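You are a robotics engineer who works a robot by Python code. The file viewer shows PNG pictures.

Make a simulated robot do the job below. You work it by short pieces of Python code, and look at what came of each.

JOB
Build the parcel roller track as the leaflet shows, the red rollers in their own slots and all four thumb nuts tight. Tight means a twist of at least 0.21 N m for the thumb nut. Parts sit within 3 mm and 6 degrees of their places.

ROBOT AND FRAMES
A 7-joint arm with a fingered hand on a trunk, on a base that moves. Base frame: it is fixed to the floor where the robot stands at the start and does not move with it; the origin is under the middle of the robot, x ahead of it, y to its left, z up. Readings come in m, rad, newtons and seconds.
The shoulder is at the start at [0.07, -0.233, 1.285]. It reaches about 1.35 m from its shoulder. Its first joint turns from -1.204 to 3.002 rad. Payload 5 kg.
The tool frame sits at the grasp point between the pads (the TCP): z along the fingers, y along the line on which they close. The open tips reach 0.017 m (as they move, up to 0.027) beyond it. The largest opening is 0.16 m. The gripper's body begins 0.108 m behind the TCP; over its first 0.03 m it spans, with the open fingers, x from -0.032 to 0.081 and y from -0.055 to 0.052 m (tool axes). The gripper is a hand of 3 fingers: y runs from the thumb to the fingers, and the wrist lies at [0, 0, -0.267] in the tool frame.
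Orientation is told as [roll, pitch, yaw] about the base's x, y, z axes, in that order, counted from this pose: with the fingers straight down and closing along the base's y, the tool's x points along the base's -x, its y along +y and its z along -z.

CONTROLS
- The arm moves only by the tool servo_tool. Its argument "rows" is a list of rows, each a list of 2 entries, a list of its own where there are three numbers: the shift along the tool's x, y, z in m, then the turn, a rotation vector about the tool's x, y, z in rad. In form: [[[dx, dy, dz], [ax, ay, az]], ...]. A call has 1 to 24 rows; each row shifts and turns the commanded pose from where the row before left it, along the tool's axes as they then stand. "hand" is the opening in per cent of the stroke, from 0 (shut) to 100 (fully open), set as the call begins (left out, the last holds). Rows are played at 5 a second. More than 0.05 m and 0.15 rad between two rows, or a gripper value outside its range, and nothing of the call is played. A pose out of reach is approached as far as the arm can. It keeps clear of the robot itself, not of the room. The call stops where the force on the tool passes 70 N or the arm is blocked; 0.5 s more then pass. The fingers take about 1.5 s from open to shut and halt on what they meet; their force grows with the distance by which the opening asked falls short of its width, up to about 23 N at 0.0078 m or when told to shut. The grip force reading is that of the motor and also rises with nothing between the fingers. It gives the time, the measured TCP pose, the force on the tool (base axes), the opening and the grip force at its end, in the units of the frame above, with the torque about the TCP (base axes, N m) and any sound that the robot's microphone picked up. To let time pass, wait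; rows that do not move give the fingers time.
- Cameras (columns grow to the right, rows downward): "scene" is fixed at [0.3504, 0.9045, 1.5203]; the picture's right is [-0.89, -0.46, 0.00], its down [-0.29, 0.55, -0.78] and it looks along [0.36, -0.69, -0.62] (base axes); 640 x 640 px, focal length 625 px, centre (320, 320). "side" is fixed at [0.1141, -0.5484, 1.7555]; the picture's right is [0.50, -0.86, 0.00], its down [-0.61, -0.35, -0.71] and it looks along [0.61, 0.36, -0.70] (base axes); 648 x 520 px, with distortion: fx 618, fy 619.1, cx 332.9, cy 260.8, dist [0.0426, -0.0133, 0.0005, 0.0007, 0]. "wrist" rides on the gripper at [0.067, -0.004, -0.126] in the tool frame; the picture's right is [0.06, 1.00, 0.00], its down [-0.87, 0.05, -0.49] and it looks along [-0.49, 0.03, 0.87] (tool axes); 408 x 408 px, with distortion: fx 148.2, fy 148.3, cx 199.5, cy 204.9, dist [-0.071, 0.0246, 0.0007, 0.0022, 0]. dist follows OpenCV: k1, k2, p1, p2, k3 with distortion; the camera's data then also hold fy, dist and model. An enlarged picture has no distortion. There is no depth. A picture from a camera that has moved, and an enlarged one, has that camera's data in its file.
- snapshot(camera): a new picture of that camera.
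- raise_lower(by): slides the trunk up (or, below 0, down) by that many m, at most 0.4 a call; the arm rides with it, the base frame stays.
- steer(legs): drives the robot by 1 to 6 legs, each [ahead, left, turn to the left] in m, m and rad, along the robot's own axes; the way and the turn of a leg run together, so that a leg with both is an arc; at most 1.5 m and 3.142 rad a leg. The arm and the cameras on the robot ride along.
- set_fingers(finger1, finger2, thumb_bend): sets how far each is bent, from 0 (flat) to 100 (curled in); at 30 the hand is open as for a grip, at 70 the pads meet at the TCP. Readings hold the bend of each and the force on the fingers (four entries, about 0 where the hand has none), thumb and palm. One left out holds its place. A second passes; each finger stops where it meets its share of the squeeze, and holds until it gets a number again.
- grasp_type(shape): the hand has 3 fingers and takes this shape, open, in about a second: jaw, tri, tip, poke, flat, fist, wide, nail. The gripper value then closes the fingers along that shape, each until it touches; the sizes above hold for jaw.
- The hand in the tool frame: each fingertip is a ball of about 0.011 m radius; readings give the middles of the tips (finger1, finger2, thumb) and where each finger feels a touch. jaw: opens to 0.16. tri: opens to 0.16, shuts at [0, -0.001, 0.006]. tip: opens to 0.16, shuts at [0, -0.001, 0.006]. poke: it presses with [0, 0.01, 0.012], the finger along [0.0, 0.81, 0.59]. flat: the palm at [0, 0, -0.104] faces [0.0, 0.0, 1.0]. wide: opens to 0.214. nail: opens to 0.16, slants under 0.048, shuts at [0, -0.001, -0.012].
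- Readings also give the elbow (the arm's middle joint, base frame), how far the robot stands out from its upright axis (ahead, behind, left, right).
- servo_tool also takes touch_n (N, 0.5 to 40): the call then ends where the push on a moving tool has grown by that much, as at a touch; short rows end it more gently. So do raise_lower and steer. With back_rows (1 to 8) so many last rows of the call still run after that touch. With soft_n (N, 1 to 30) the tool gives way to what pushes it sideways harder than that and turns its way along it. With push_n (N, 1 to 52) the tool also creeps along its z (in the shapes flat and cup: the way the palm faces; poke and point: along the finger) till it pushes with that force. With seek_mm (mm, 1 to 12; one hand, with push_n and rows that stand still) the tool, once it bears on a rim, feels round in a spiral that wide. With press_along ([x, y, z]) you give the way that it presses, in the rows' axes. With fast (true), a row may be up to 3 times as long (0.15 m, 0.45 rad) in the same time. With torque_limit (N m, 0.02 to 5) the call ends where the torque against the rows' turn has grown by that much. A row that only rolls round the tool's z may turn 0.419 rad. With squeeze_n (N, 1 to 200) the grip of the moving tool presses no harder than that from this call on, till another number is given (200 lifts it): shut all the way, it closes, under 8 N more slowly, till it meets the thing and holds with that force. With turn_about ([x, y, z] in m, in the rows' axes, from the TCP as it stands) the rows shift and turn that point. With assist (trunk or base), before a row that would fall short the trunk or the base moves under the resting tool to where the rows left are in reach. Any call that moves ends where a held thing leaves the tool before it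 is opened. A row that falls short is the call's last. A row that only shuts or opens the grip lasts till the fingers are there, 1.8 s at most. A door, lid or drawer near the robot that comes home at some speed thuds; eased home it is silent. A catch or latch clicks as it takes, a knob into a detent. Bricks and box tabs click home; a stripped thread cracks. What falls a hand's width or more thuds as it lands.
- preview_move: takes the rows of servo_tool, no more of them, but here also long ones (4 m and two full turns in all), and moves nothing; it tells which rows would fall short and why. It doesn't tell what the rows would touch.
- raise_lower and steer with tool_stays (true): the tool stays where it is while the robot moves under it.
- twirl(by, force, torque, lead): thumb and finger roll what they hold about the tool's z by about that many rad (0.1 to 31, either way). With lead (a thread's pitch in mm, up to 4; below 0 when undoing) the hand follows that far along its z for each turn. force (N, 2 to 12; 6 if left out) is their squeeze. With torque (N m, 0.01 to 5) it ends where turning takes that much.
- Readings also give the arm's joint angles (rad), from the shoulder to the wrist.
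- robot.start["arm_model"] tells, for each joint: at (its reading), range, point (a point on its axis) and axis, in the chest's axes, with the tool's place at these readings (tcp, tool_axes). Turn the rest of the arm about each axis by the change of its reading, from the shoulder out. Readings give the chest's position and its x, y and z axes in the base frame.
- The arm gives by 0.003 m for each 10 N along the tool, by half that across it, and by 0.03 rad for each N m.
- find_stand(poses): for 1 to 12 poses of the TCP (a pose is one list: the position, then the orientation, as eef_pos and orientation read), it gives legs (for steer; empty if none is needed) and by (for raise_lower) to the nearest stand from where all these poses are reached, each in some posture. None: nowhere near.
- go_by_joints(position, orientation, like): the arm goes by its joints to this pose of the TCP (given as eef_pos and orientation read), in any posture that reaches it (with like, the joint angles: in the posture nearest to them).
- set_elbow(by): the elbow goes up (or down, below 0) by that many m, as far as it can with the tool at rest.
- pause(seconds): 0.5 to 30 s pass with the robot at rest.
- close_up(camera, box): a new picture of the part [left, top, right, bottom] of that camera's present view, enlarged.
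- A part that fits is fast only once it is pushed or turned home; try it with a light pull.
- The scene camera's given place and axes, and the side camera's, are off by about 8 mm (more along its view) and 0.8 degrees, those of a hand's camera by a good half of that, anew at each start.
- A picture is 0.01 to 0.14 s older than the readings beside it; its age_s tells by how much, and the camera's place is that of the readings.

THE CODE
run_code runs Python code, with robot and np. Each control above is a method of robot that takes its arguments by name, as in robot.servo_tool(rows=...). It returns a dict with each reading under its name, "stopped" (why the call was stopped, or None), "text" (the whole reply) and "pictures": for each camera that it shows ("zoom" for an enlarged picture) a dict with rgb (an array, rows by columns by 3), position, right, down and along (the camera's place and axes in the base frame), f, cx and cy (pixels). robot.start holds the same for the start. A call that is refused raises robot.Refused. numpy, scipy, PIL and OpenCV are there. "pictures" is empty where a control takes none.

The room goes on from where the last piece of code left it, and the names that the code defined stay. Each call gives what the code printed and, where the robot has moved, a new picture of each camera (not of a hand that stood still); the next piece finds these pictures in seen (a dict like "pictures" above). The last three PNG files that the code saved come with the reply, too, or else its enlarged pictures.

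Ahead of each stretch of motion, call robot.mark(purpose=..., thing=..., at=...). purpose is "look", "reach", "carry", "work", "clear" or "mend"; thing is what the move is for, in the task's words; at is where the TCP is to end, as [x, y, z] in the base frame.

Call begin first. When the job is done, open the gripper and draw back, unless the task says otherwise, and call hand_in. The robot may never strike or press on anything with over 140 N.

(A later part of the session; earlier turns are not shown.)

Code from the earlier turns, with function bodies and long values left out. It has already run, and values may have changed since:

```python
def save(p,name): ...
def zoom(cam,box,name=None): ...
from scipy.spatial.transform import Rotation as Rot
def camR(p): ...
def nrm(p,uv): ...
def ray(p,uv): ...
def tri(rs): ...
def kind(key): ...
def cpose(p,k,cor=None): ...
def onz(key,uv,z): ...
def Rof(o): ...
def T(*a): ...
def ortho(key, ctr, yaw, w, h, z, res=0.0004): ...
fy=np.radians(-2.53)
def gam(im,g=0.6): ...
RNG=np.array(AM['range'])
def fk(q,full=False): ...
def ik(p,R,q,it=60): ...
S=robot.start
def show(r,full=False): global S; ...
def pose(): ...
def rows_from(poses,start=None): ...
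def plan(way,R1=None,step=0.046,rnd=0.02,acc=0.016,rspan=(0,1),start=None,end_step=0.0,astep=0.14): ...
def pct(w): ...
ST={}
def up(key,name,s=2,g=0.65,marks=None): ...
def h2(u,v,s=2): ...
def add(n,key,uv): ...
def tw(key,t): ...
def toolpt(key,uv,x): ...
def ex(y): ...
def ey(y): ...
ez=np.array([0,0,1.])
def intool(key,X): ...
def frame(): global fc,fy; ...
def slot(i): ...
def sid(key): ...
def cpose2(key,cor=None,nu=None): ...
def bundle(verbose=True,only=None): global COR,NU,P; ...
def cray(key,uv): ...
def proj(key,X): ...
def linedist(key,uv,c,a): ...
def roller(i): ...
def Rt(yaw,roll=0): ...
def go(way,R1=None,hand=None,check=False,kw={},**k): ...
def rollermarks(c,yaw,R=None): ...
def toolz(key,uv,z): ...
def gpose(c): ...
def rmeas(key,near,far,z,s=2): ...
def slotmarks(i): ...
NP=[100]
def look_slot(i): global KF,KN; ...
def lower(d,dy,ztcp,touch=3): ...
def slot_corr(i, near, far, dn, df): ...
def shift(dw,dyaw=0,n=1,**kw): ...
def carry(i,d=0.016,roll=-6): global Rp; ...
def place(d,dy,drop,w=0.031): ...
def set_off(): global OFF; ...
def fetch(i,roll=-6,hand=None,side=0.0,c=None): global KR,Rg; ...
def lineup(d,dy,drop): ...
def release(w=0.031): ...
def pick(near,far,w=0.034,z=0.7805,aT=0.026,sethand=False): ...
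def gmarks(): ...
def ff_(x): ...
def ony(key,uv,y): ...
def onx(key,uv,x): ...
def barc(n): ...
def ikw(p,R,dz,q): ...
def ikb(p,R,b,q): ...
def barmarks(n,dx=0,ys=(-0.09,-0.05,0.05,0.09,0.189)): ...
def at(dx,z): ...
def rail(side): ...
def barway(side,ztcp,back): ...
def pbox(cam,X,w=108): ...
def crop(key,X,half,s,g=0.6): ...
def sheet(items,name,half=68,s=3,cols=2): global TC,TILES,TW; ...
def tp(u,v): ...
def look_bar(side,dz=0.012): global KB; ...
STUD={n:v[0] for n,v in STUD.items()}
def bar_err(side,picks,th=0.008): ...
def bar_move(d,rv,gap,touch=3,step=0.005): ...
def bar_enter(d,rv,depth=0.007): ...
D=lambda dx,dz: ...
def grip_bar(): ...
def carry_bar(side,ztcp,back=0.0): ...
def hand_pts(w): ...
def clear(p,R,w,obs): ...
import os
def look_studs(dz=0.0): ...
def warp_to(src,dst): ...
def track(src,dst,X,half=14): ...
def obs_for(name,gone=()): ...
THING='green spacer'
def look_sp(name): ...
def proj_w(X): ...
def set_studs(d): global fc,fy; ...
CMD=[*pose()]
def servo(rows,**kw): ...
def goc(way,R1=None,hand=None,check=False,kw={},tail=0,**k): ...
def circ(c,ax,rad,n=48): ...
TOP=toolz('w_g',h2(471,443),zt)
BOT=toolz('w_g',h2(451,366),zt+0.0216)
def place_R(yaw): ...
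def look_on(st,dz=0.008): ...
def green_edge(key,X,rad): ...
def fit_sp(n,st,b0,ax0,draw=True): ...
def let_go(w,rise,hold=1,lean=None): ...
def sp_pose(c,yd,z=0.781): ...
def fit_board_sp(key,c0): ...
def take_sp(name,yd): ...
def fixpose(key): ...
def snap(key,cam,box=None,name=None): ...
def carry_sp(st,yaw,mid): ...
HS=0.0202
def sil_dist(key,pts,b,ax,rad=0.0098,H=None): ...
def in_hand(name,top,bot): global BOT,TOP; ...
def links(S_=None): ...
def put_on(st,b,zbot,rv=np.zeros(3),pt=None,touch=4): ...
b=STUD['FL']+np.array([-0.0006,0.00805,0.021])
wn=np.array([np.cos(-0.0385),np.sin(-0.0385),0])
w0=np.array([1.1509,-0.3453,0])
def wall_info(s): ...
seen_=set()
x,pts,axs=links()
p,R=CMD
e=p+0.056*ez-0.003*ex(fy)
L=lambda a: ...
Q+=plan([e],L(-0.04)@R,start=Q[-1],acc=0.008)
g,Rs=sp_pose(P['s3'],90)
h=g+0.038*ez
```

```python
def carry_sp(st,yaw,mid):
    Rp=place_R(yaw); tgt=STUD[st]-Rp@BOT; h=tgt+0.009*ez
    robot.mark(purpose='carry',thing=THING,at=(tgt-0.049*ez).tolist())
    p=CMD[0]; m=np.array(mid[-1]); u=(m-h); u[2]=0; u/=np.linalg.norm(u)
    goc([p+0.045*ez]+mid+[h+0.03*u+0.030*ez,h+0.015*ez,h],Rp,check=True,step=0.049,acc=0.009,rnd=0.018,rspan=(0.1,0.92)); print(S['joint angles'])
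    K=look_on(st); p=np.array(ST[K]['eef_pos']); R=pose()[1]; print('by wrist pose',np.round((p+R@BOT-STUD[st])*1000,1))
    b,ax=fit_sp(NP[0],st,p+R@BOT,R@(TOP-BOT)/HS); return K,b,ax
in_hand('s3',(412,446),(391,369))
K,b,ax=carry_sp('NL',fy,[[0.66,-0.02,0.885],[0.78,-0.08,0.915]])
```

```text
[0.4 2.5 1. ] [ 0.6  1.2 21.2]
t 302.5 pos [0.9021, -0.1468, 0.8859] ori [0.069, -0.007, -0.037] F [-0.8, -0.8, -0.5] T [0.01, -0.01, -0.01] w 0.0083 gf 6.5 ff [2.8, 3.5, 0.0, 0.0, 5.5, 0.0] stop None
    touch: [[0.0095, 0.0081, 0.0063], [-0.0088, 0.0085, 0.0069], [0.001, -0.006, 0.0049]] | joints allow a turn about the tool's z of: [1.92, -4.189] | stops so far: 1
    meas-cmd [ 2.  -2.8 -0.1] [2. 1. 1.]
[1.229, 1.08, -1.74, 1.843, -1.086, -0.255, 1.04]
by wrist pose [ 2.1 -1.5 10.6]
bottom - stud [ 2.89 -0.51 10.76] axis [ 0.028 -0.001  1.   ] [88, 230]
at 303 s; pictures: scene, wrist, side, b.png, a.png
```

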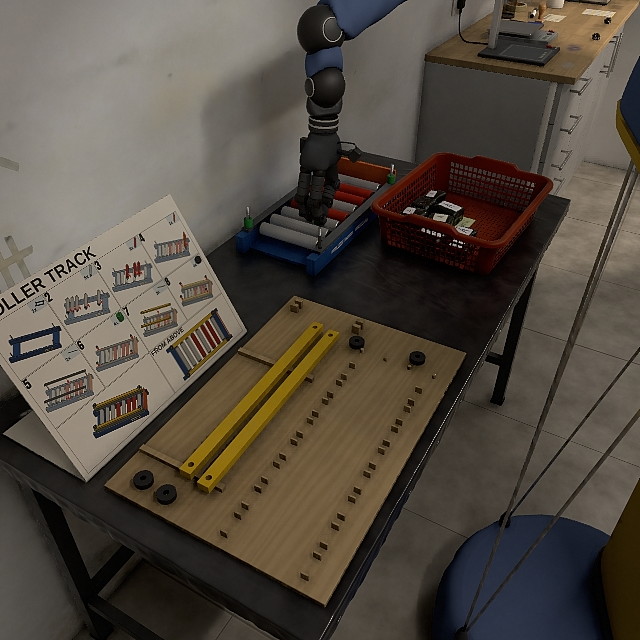

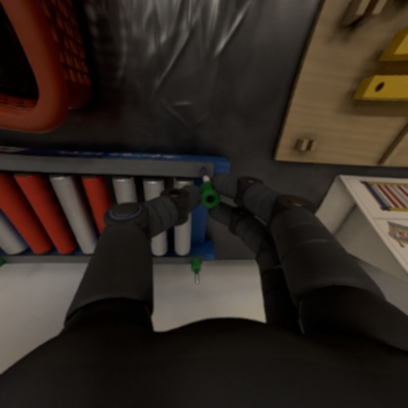

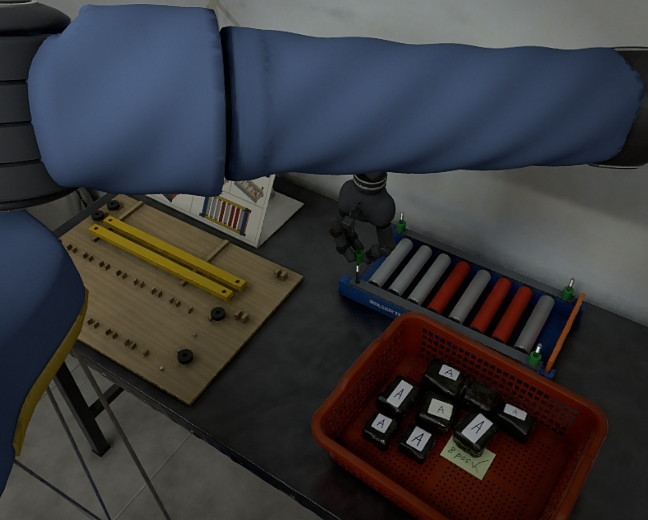

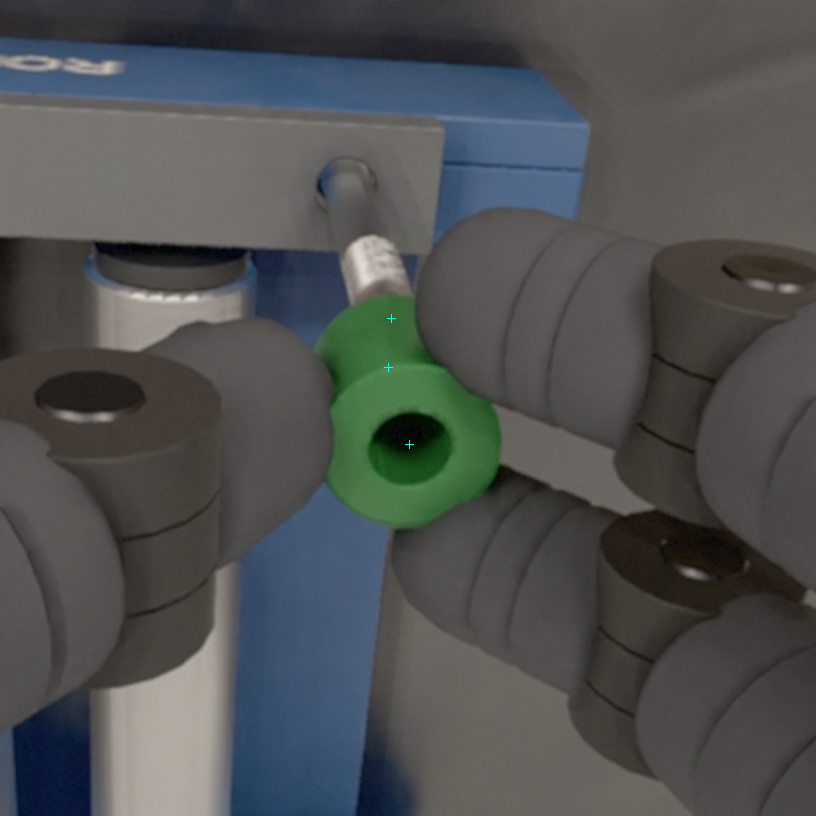

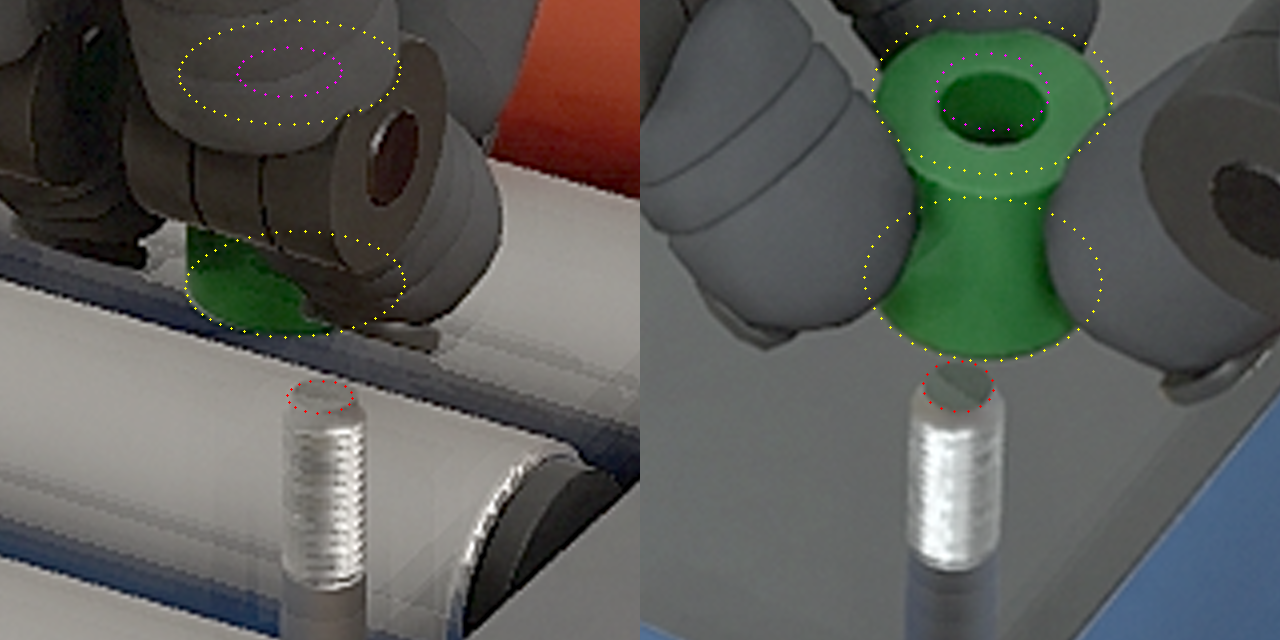

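```python
r=put_on('NL',b,0.8085)
K=look_on('NL',-0.025); os.remove('b.png'); os.replace('a.png','c.png')
NP[0]+=1; n=NP[0]; it=[]
for end in 'LR':
    X=(P['y1'+end]+P['y2'+end])/2
    snap('sc_y%d%s'%(n,end),'scene',pbox('sc0',X)); snap('sd_y%d%s'%(n,end),'side',pbox('sd0',X)); it+=[('sc_y%d%s'%(n,end),X),('sd_y%d%s'%(n,end),X)]
sheet(it,'a.png',half=150,s=2)
```

```text
t 305.1 pos [0.8983, -0.145, 0.8599] ori [0.068, -0.007, -0.035] F [1.2, -1.4, 1.2] T [-0.02, 0.01, -0.01] w 0.0087 gf 6.6 ff [3.0, 3.7, 0.0, 0.0, 6.4, 0.0] stop stopped in row 11: the force on the tool changed by as much as was asked; the commanded pose now lies on the row's line, as far along as the tool got
    touch: [[0.008, 0.0069, 0.0045], [-0.0089, 0.0076, 0.0051], [-0.0004, -0.0064, 0.0045]] | joints allow a turn about the tool's z of: [2.094, -4.189] | stops so far: 1 | stopped in row 11: the force on the tool changed by as much as was asked; the commanded pose now lies on the row's line, as far along as the tool got
at 305 s; pictures: scene, wrist, side, c.png, a.png
```

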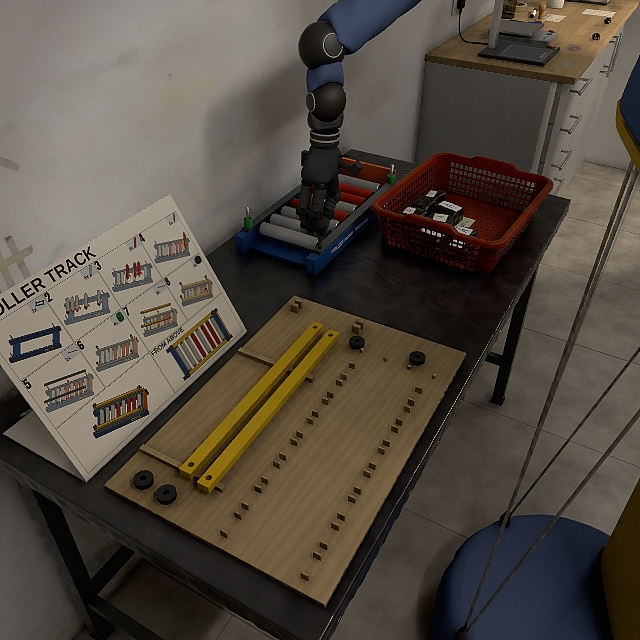

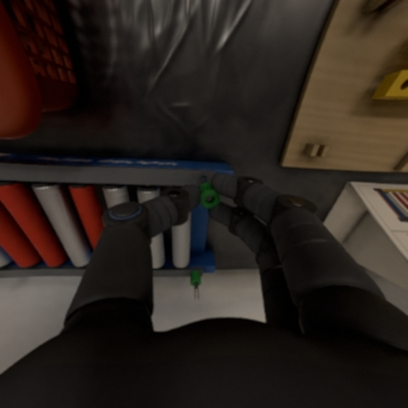

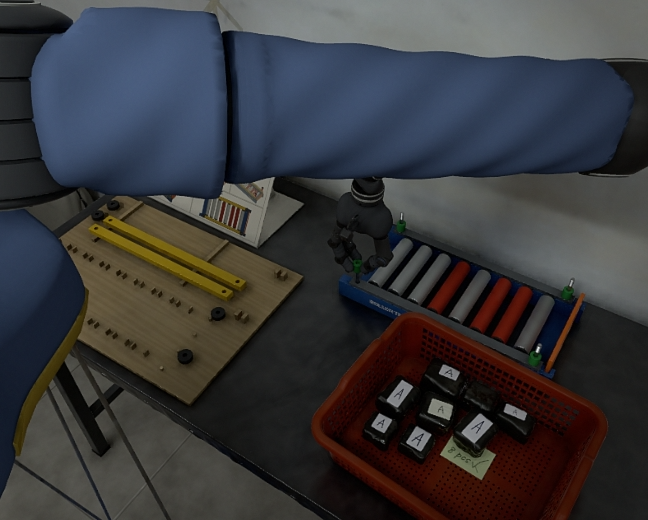

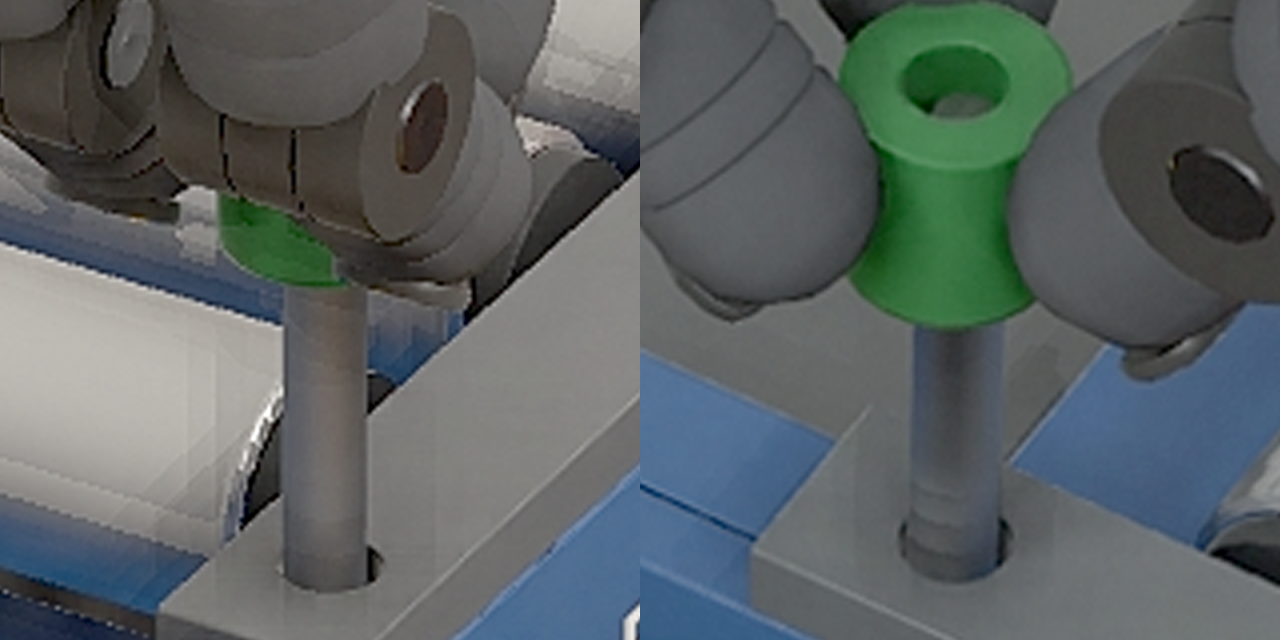

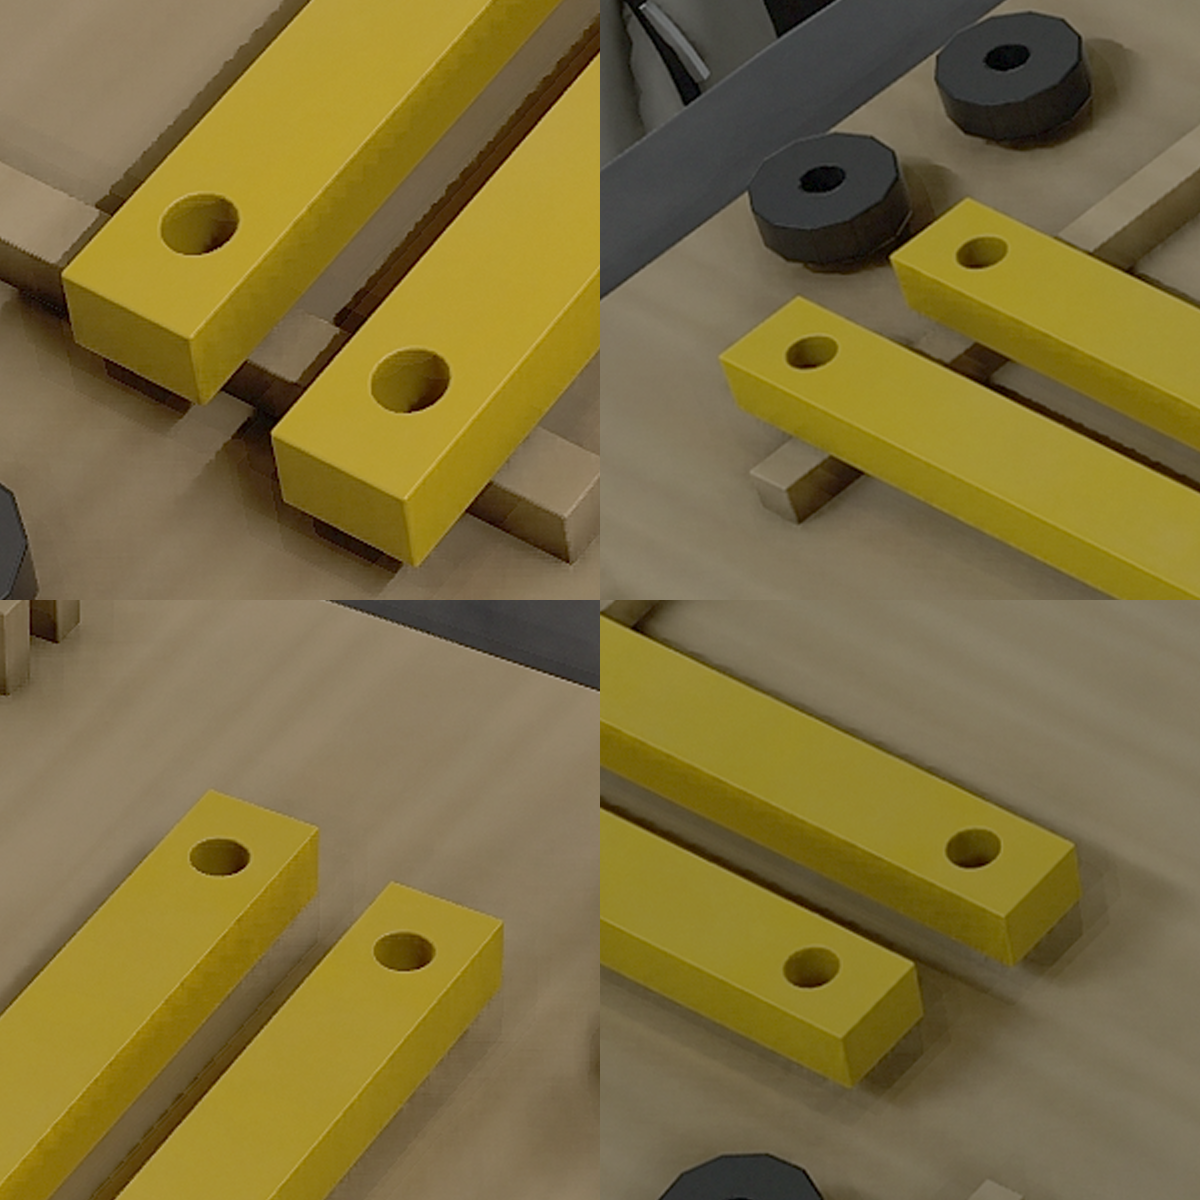

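```python
for k,a,b_ in (('y1L',(200,224),(982,252)),('y2L',(411,380),(811,353)),('y1R',(219,857),(973,848)),('y2R',(404,951),(811,967))):
    X,e=T(tp(*a),tp(*b_)); print(k,np.round(X,4),e,np.round((X-P[k])*1000,1)); P[k]=X
print('width',np.linalg.norm(onz(*tp(273,430),0.7843)-onz(*tp(408,503),0.7843)),'thick',T(tp(408,503),tp(720,357))[0],T(tp(416,567),tp(738,408))[0])
p,R=CMD
r=goc([p+np.array([0.0006,-0.0006,-0.005]),p+np.array([0.0006,-0.0006,-0.028])],step=0.005,acc=0.003,rnd=0.001,kw=dict(touch_n=5))
snap('sd_c','side',pbox('sd0',STUD['NL']-0.03*ez)); up('sd_c','a.png',1)
for nme in('y1','y2'):
    c=(P[nme+'L']+P[nme+'R'])/2; d=P[nme+'L']-P[nme+'R']; a=np.arctan2(-d[0],d[1]); print(nme,c,a)
    for yw in(a-np.pi/2,a+np.pi/2):
        q=c.copy(); q[2]=0.785
        t=robot.preview_move(rows=rows_from([(CMD[0]+0.06*ez,CMD[1]),(q+0.06*ez,Rt(yw)),(q,Rt(yw))],tuple(CMD)))['text']; print(round(yw,3),t[:400])
```

```text
y1L [0.7978 0.4693 0.7844] [0. 0.] [-1.3  0.   0.1]
y2L [0.7597 0.4768 0.7844] [0.1 0.1] [-0.2 -0.1  0.1]
y1R [0.7878 0.0901 0.7843] [0. 0.] [-4.1  0.3 -0. ]
y2R [0.7504 0.0976 0.7844] [0. 0.] [ 0.1 -0.1  0.1]
width 0.02120723765665189 thick [0.7499 0.4918 0.7839] [0.7499 0.4919 0.7708]
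t 306.2 pos [0.8987, -0.1441, 0.8556] ori [0.068, -0.006, -0.037] F [0.2, -1.5, -0.6] T [0.01, 0.0, -0.03] w 0.0077 gf 7.2 ff [2.9, 3.7, 0.1, 0.0, 6.3, 0.0] stop stopped in row 3: the force on the tool changed by as much as was asked; the commanded pose now lies on the row's line, as far along as the tool got
    touch: [[0.0086, 0.0081, 0.0055], [-0.0084, 0.0082, 0.0052], [-0.0001, -0.0057, 0.0052]] | joints allow a turn about the tool's z of: [2.094, -4.189] | stops so far: 1 | stopped in row 3: the force on the tool changed by as much as was asked; the commanded pose now lies on the row's line, as far along as the tool got
y1 [0.7928 0.2797 0.7843] -0.026348240099766808
-1.597 would fall short: row 2, 3 (row 2: joint 5, 7 at its end (1 is at the shoulder); short by 0.021 m and 0.087 rad; another posture of the arm reaches the last pose; with assist the robot looks for a place from which the rows are in reach)
fingertips at the last pose, as now bent (base frame): [[0.807, 0.294, 0.78], [0.806, 0.264, 0.781], [0.778, 0.279, 0.783]]
1.544 every row is in reach
fingertips at the last pose, as now bent (base frame): [[0.778, 0.264, 0.78], [0.779, 0.294, 0.781], [0.808, 0.279, 0.783]]
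y2 [0.755  0.2872 0.7844] -0.0244587782185093
-1.595 would fall short: row 2, 3 (row 2: joint 5, 7 at its end (1 is at the shoulder); short by 0.043 m and 0.157 rad; another posture of the arm reaches the last pose; with assist the robot looks for a place from which the rows are in reach)
fingertips at the last pose, as now bent (base frame): [[0.769, 0.301, 0.78], [0.769, 0.271, 0.781], [0.74, 0.287, 0.783]]
1.546 every row is in reach
fingertips at the last pose, as now bent (base frame): [[0.741, 0.272, 0.78], [0.741, 0.302, 0.781], [0.77, 0.286, 0.783]]
at 306 s; pictures: scene, wrist, side, a.png
```

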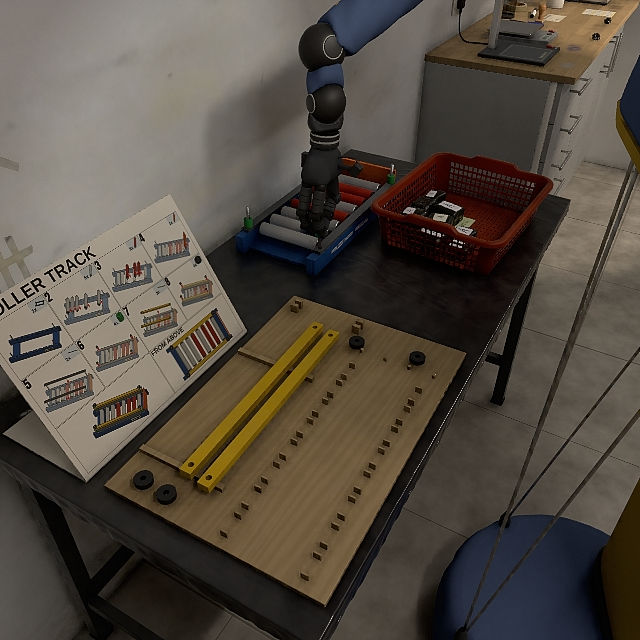

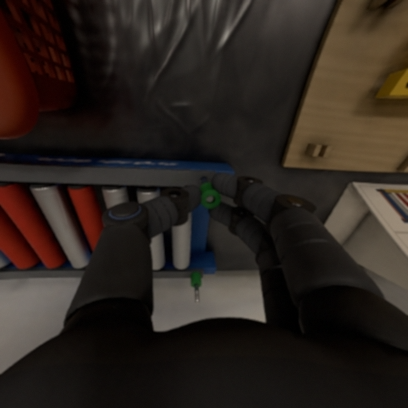

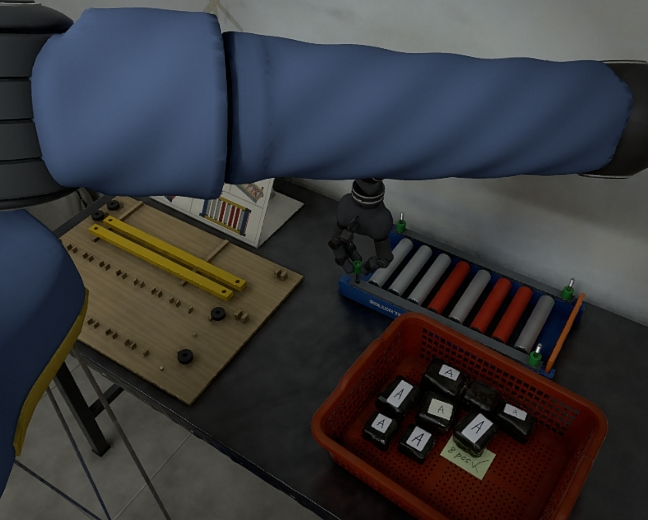

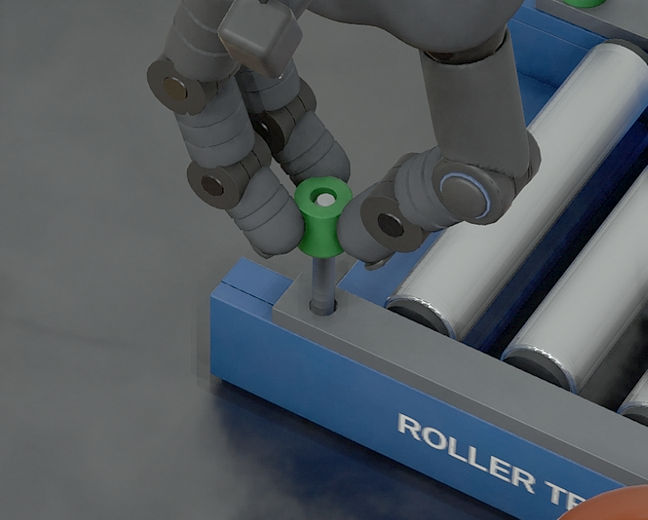

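```python
NP[0]+=1; n=NP[0]; X=STUD['NL']-0.01*ez
snap('sc_o%d'%n,'scene',pbox('sc0',X)); snap('sd_o%d'%n,'side',pbox('sd0',X)); snap('w_o%d'%n,'wrist',[185,170,235,220]); up('w_o%d'%n,'b.png',2)
b,ax=fit_sp(n,'NL',STUD['NL']-0.019*ez,ez)
r=robot.pause(seconds=0.5) if False else None
```

```text
bottom - stud [ -0.67   0.55 -18.16] axis [0.013 0.017 1.   ] [69, 227]
at 306 s; pictures: b.png, a.png
```

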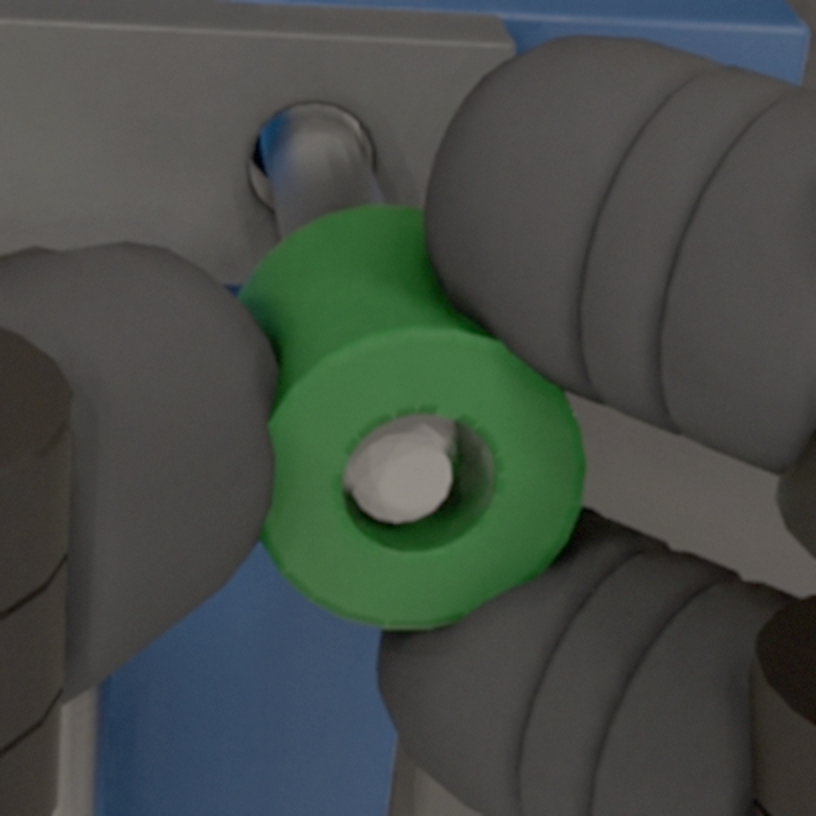

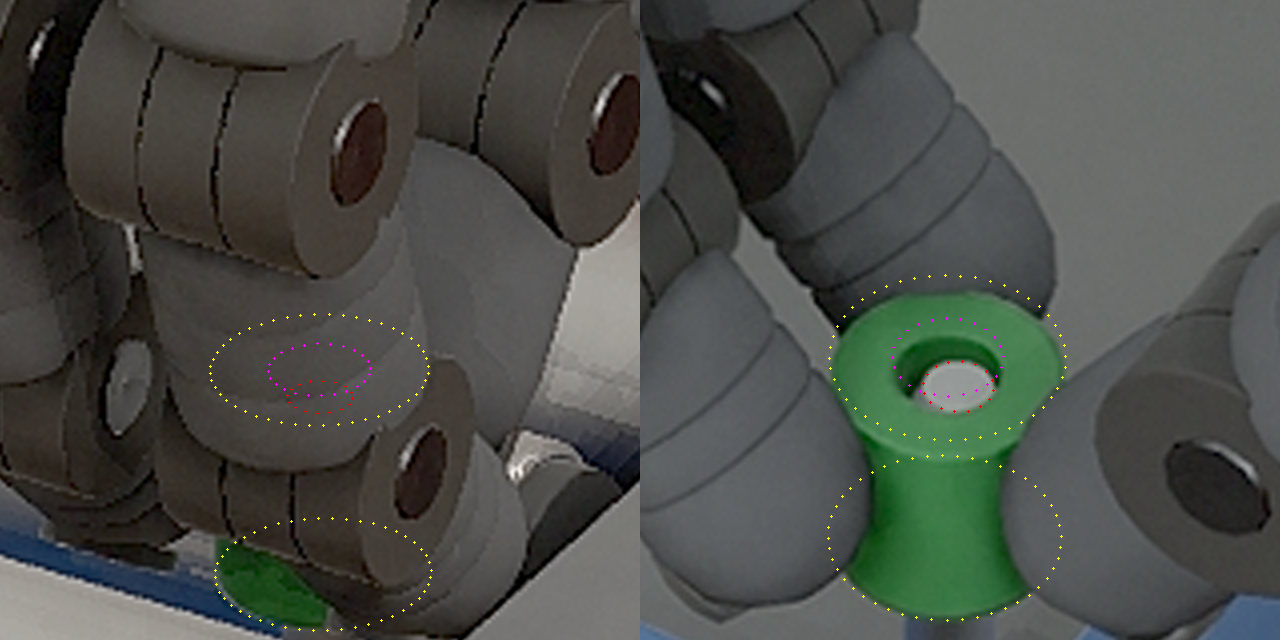

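```python
p,R=CMD; d=np.array([0.0008,-0.0012,0])
Q=[(p+d,R),(p+d-0.001*ez,R),(p+d-0.003*ez,R),(p+d-0.006*ez,R)]+[(p+d-z*ez,R) for z in(0.011,0.016,0.021,0.025,0.027)]
r=servo(rows_from(Q,tuple(CMD)),touch_n=5)
snap('sd_c','side',pbox('sd0',STUD['NL']-0.03*ez)); up('sd_c','a.png',1)
```

```text
t 308.5 pos [0.9, -0.1464, 0.8285] ori [0.069, -0.007, -0.036] F [-2.6, 0.7, 0.2] T [0.04, 0.03, 0.01] w 0.0084 gf 6.8 ff [4.3, 3.4, 0.1, 0.1, 4.7, 0.0] stop None
    touch: [[0.009, 0.0081, 0.0066], [-0.009, 0.0077, 0.0055], [-0.0003, -0.0053, 0.0053]] | joints allow a turn about the tool's z of: [2.094, -4.189] | stops so far: 1
    meas-cmd [ 0.5 -1.1 -0.1] [ 1. -1.  1.]
at 308 s; pictures: scene, wrist, side, a.png
```

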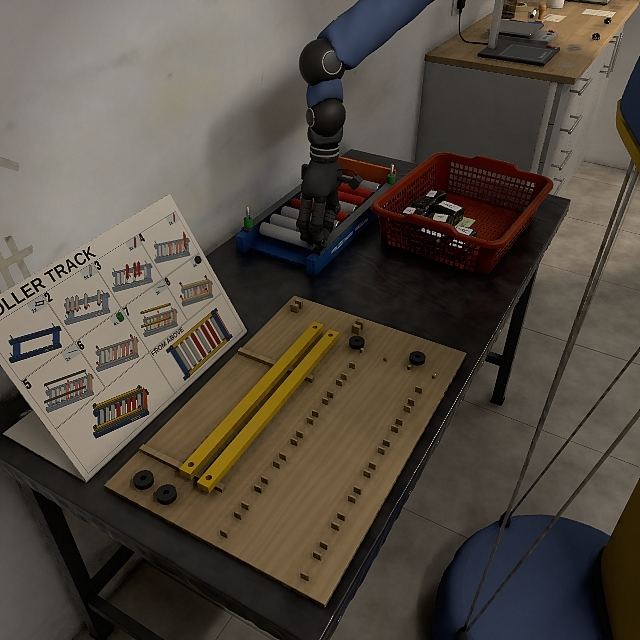

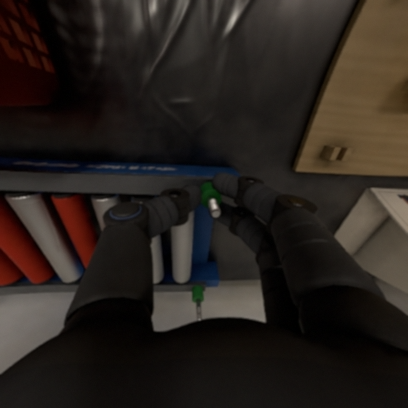

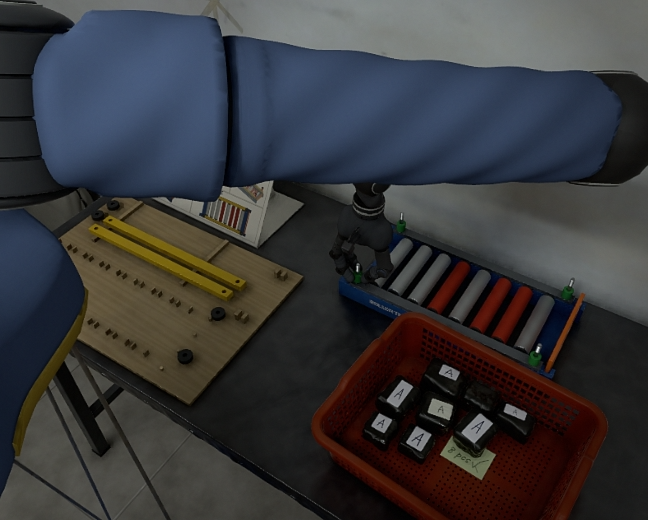

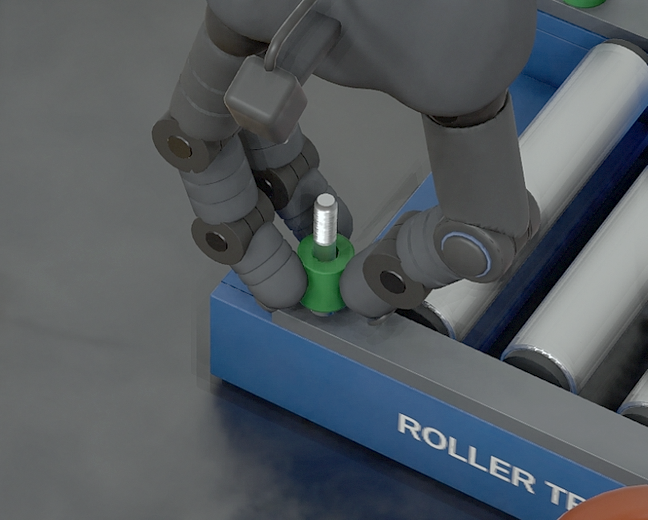

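```python
let_go(0.019,0.056)
print(RNG.T, S['joint angles'], S['chest position'])
def sols(p,R,db=(0,0,0,0),n=150,seed=0):
    C=np.array(S['chest axes']).T; c=np.array(S['chest position']); bx=np.array([*S['robot x, y, heading'][:2],0])
    Rz=Rot.from_euler('z',db[2]).as_matrix(); c=bx+Rz@(c-bx)+np.array([db[0],db[1],db[3]]); C=Rz@C
    rng=np.random.default_rng(seed); out=[]
    for i in range(n):
        q,e,m=ik(C.T@(p-c),C.T@R,RNG[:,0]+rng.random(7)*(RNG[:,1]-RNG[:,0]) if i%2 else np.array(S['joint angles'])+rng.normal(0,0.4,7),it=40)
        if e<0.001: out.append((m.min(),q,c+C@fk(q,True)[2][3]))
    out.sort(key=lambda a:-a[0]); return out
for nme in('y1','y2'):
    c,a=barc(nme); q=c.copy(); q[2]=0.785
    for dz in(0,-0.1,-0.2):
        o=sols(q,Rt(a-np.pi/2),(0,0,0,dz),n=30); print(nme,dz,len(o),[(round(m,2),np.round(q_,2).tolist(),np.round(e,2).tolist()) for m,q_,e in o[:1]+o[-1:]])
```

```text
t 310.9 pos [0.8984, -0.1467, 0.8848] ori [0.071, -0.01, -0.037] F [0.5, 0.0, 0.0] T [0.04, -0.01, 0.0] w 0.019 gf 0.0 ff [0.0, 0.0, 0.0, 0.0, 0.0, 0.1] stop None
    joints allow a turn about the tool's z of: [1.92, -4.189] | stops so far: 1
    meas-cmd [-1.1 -1.4  0.2] [ 3. -4.  0.]
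[[-1.1519 -0.4014 -2.5656  0.0349 -1.4661 -2.0071 -3.002 ]
 [ 2.9671  2.5656  2.5656  2.5133  1.4661  2.0071  3.002 ]] [1.218, 1.086, -1.73, 1.852, -1.089, -0.264, 1.042] [0.1835, 0.0547, 1.5296]
y1 0 4 [(np.float64(0.07), [1.46, 0.12, -2.32, 1.58, -0.81, -0.12, -2.93], [0.86, -0.02, 1.44]), (np.float64(0.0), [1.38, 0.18, -2.19, 1.56, -0.93, -0.18, -3.0], [0.86, -0.05, 1.4])]
y1 -0.1 4 [(np.float64(0.15), [1.6, 0.16, -2.28, 1.73, -0.87, -0.07, -2.85], [0.87, -0.04, 1.42]), (np.float64(0.07), [1.48, 0.24, -2.08, 1.71, -1.05, -0.16, -2.93], [0.87, -0.08, 1.36])]
y1 -0.2 4 [(np.float64(0.23), [1.76, 0.17, -2.26, 1.84, -0.9, 0.02, -2.77], [0.86, -0.05, 1.41]), (np.float64(0.16), [1.63, 0.26, -2.07, 1.82, -1.1, -0.06, -2.84], [0.88, -0.09, 1.34])]
y2 0 5 [(np.float64(0.11), [1.43, 0.11, -2.29, 1.62, -0.85, -0.17, -2.89], [0.85, -0.02, 1.43]), (np.float64(0.0), [1.29, 0.21, -2.06, 1.6, -1.04, -0.29, -3.0], [0.85, -0.07, 1.36])]
y2 -0.1 5 [(np.float64(0.21), [1.58, 0.14, -2.25, 1.77, -0.91, -0.12, -2.79], [0.87, -0.03, 1.41]), (np.float64(0.1), [1.39, 0.25, -1.97, 1.75, -1.17, -0.25, -2.91], [0.86, -0.09, 1.31])]
y2 -0.2 4 [(np.float64(0.29), [1.74, 0.15, -2.22, 1.89, -0.93, -0.02, -2.71], [0.86, -0.04, 1.4]), (np.float64(0.23), [1.62, 0.23, -2.06, 1.88, -1.11, -0.09, -2.77], [0.87, -0.07, 1.34])]
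at 311 s; pictures: scene, wrist, side
```

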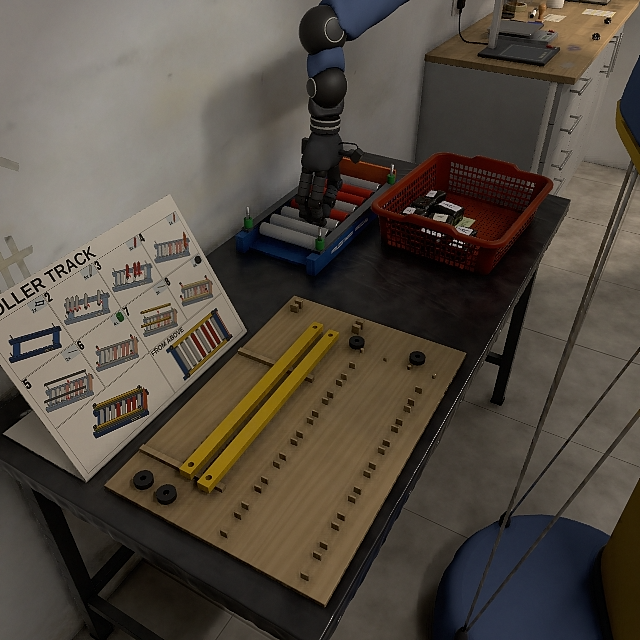

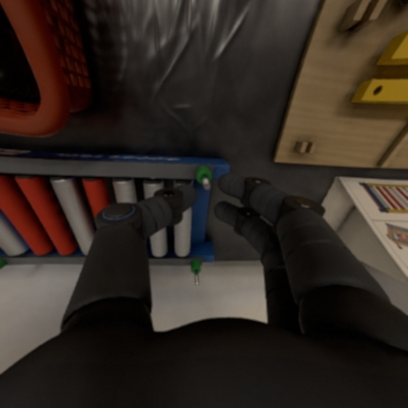

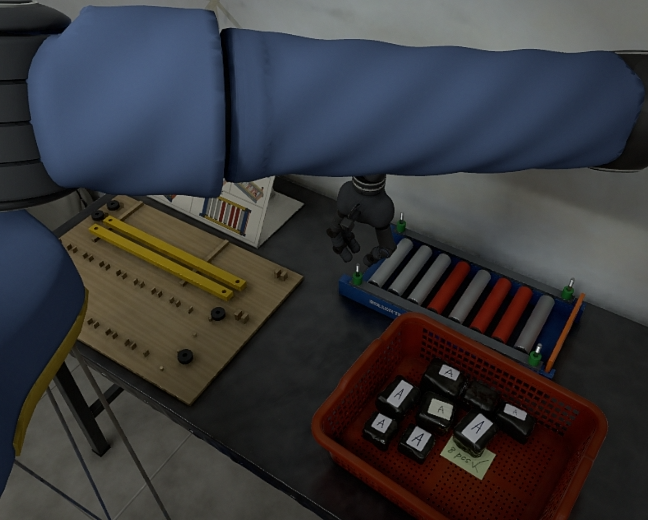

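```python
from scipy.optimize import minimize
def best(p,R,db,q_init):
    C=np.array(S['chest axes']).T; c=np.array(S['chest position']); bx=np.array([*S['robot x, y, heading'][:2],0])
    Rz=Rot.from_euler('z',db[2]).as_matrix(); c=bx+Rz@(c-bx)+np.array([db[0],db[1],db[3]]); C=Rz@C
    pl=C.T@(p-c); Rl=C.T@R
    def eq(v):
        x,Rx=fk(v[:7]); return np.r_[x-pl,Rot.from_matrix(Rl@Rx.T).as_rotvec()*0.3]
    r=minimize(lambda v:-v[7],np.r_[q_init,0],method='SLSQP',constraints=[dict(type='eq',fun=eq),dict(type='ineq',fun=lambda v:np.r_[v[:7]-RNG[:,0]-v[7],RNG[:,1]-v[:7]-v[7]])],options=dict(maxiter=60))
    return (r.x[7] if np.linalg.norm(eq(r.x))<1e-3 else -9),r.x[:7]
qy=[1.2,0.35,-1.8,1.55,-1.35,-0.4,2.95]; qf=[1.27,1.14,-1.78,1.0,-1.11,0.18,0.25]; qn=[1.3,0.1,-2,1.0,-1,-0.1,1.0]
c1,a1=barc('y1'); c2,a2=barc('y2')
for db in [(0,0,0,0),(0,0.08,0,0),(0,0.12,0,0),(0,0.16,0,0),(-0.04,0.08,0,0),(0,0.1,0.2,0),(0,0.1,-0.2,0),(0.02,0.16,0,0),(0,0.12,0,-0.08)]:
    o=[best(c1*[1,1,0]+[0.008,0,0.785],Rt(a1-np.pi/2),db,qy)[0],best(c1*[1,1,0]+[0.008,0,0.83],Rt(a1-np.pi/2),db,qy)[0],best(c2*[1,1,0]+[0,0,0.785],Rt(a2-np.pi/2),db,qy)[0],best(c2*[1,1,0]+[0,0,0.83],Rt(a2-np.pi/2),db,qy)[0]]
    m,q=best(STUD['FR']+0.0*ez,Rt(0),db,qf); m2,q2=best(P['n1'],Rt(0),db,qn)
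    print(db,np.round(o,2),'FR',round(m,2),np.round(q[3],2),'n1',round(m2,2),np.round(q2[3],2))
```

```text
(0, 0, 0, 0) [ 0.04 -0.05 -0.04 -0.13] FR 0.53 1.05 n1 0.22 0.71
(0, 0.08, 0, 0) [ 0.05 -0.03 -0.03 -0.12] FR 0.53 0.89 n1 0.36 1.06
(0, 0.12, 0, 0) [ 0.07 -0.02 -0.01 -0.1 ] FR 0.53 0.77 n1 0.42 1.18
(0, 0.16, 0, 0) [ 0.09  0.01  0.02 -0.08] FR 0.53 0.63 n1 0.47 1.28
(-0.04, 0.08, 0, 0) [ 0.11  0.03  0.04 -0.05] FR 0.51 0.69 n1 0.35 0.94
(0, 0.1, 0.2, 0) [ 0.01 -0.08 -0.07 -0.18] FR 0.61 0.93 n1 0.49 1.31
(0, 0.1, -0.2, 0) [ 0.11  0.04  0.04 -0.04] FR 0.48 0.66 n1 0.19 0.85
(0.02, 0.16, 0, 0) [ 0.06 -0.03 -0.02 -0.12] FR 0.54 0.74 n1 0.47 1.32
(0, 0.12, 0, -0.08) [-0.08 -0.15 -0.17 -0.25] FR 0.44 0.91 n1 0.43 1.33
at 311 s; pictures: none, as the robot has not moved
```

```python
def Rbar(a,lean,roll=0.0): return Rot.from_rotvec(lean*ex(a)).as_matrix()@Rt(a-np.pi/2,roll)
for lean in(-0.1,0,0.08,0.14,0.2):
    o=[best(c*[1,1,0]+[dx,0,z],Rbar(a,lean),(0,0,0,0),qy)[0] for c,a,dx in((c1,a1,0.008),(c2,a2,0)) for z in(0.785,0.83)]
    print(lean,np.round(o,2))
for lean in(0.08,0.14,0.2):
  for nme in('y1','y2'):
    c,a=barc(nme); q=c.copy(); q[2]=0.785
    st=tuple(CMD); Q=plan([[0.86,0.0,0.90],q+0.05*ez+[0.005,-0.03,0.02],q+0.04*ez,q],Rbar(a,lean),start=st,step=0.049,acc=0.012,rspan=(0.05,0.8))
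    t=robot.preview_move(rows=rows_from(Q,st))['text']; print(lean,nme,len(Q),t[:200])
```

```text
-0.1 [-0.04 -0.11 -0.12 -0.2 ]
0 [ 0.04 -0.05 -0.04 -0.13]
0.08 [ 0.11  0.02  0.04 -0.06]
0.14 [0.16 0.07 0.1  0.  ]
0.2 [0.22 0.13 0.17 0.07]
0.08 y1 18 every row is in reach
fingertips at the last pose, as now bent (base frame): [[0.813, 0.294, 0.781], [0.812, 0.264, 0.78], [0.772, 0.28, 0.783]]
0.08 y2 18 would fall short: row 14 (row 14: joint 5, 7 at its end (1 is at the shoulder); short by 0.031 m and 0.07 rad; another posture of the arm reaches the last pose; with assist the robot looks for a place
0.14 y1 18 every row is in reach
fingertips at the last pose, as now bent (base frame): [[0.813, 0.294, 0.782], [0.812, 0.265, 0.779], [0.772, 0.28, 0.783]]
0.14 y2 18 every row is in reach
fingertips at the last pose, as now bent (base frame): [[0.775, 0.302, 0.782], [0.775, 0.272, 0.779], [0.734, 0.288, 0.783]]
0.2 y1 19 every row is in reach
fingertips at the last pose, as now bent (base frame): [[0.813, 0.295, 0.783], [0.812, 0.265, 0.778], [0.772, 0.28, 0.783]]
0.2 y2 18 every row is in reach
fingertips at the last pose, as now bent (base frame): [[0.775, 0.302, 0.783], [0.775, 0.272, 0.778], [0.734, 0.288, 0.783]]
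at 311 s; pictures: scene, wrist, side
```

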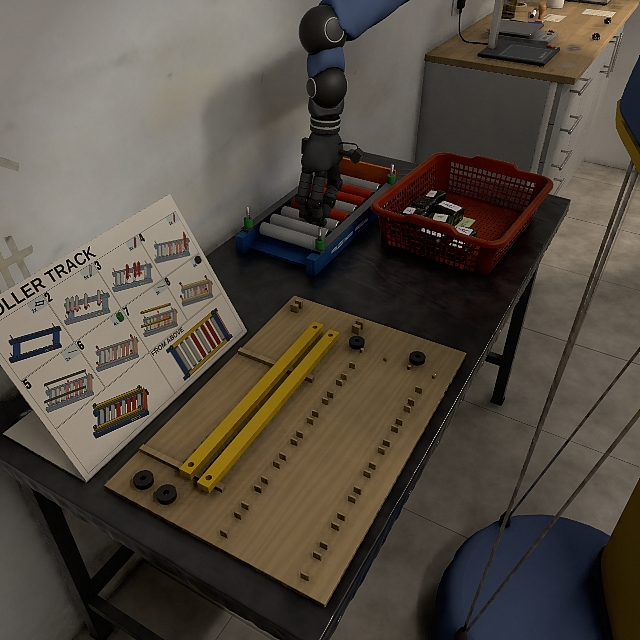

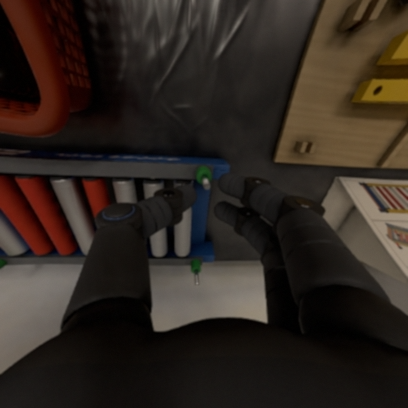

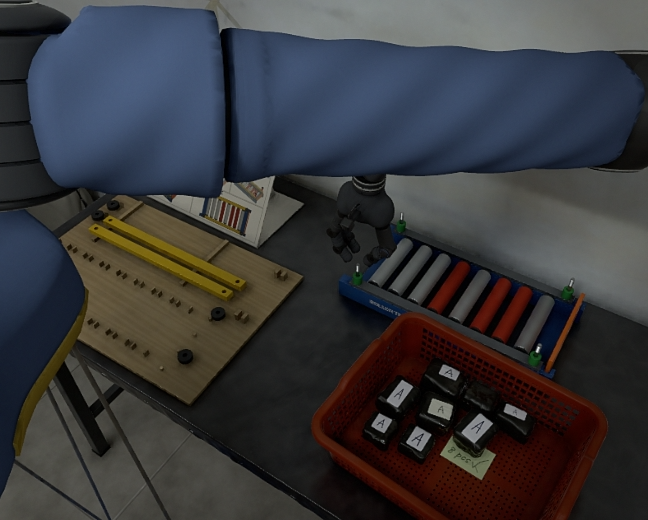

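```python
THING='yellow bar'
c1,a1=barc('y1'); c2,a2=barc('y2'); Ry=Rbar(a1,0.14)
E=c2+ey(a2)*((c1-c2)@ey(a2))+0.0108*ex(a2); E[2]=0.7843; print('gap',(c1-E)@ex(a1)-0.0108)
TH=np.array([0,-0.027,0.0047])
def thumb_at(dx,dz): return E+dx*ex(a1)+dz*ez-Ry@TH
h=thumb_at(0.0085,0.034)
robot.mark(purpose='reach',thing=THING,at=thumb_at(0.0165,-0.0045).tolist())
goc([[0.875,-0.04,0.905],h+[0.01,-0.05,0.035],h+0.012*ez,h],Ry,hand=pct(0.030),check=True,step=0.049,acc=0.009,rnd=0.018,rspan=(0.06,0.88))
print(S['fingertips'],S['joint angles'])
snap('w_y','wrist',[145,135,265,255]); up('w_y','b.png',2,marks=[E,c1,E+0.0163*ex(a1),tw('w_y',S['fingertips'][2])])
snap('sc_y','scene',pbox('sc0',c1+0.01*ez)); up('sc_y','a.png',2,marks=[E,c1,tw('w_y',S['fingertips'][2])])
```

```text
gap 0.01638091208874342
t 314.9 pos [0.801, 0.2783, 0.8236] ori [-0.001, 0.139, -1.596] F [-0.1, 0.7, -0.1] T [0.0, 0.02, -0.01] w 0.0303 gf 0.1 ff [0.1, 0.0, 0.0, 0.0, 0.1, 0.0] stop None
    joints allow a turn about the tool's z of: [0.0, -6.283] | stops so far: 1
    meas-cmd [-0.1 -0.5  0.6] [-1.  1.  1.]
[[0.0142, 0.0254, 0.0068], [-0.0154, 0.0261, 0.0057], [-0.0003, -0.0272, 0.0057]] [1.031, 0.421, -1.557, 1.644, -1.225, -0.49, 2.995]
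at 315 s; pictures: scene, wrist, side, b.png, a.png
```

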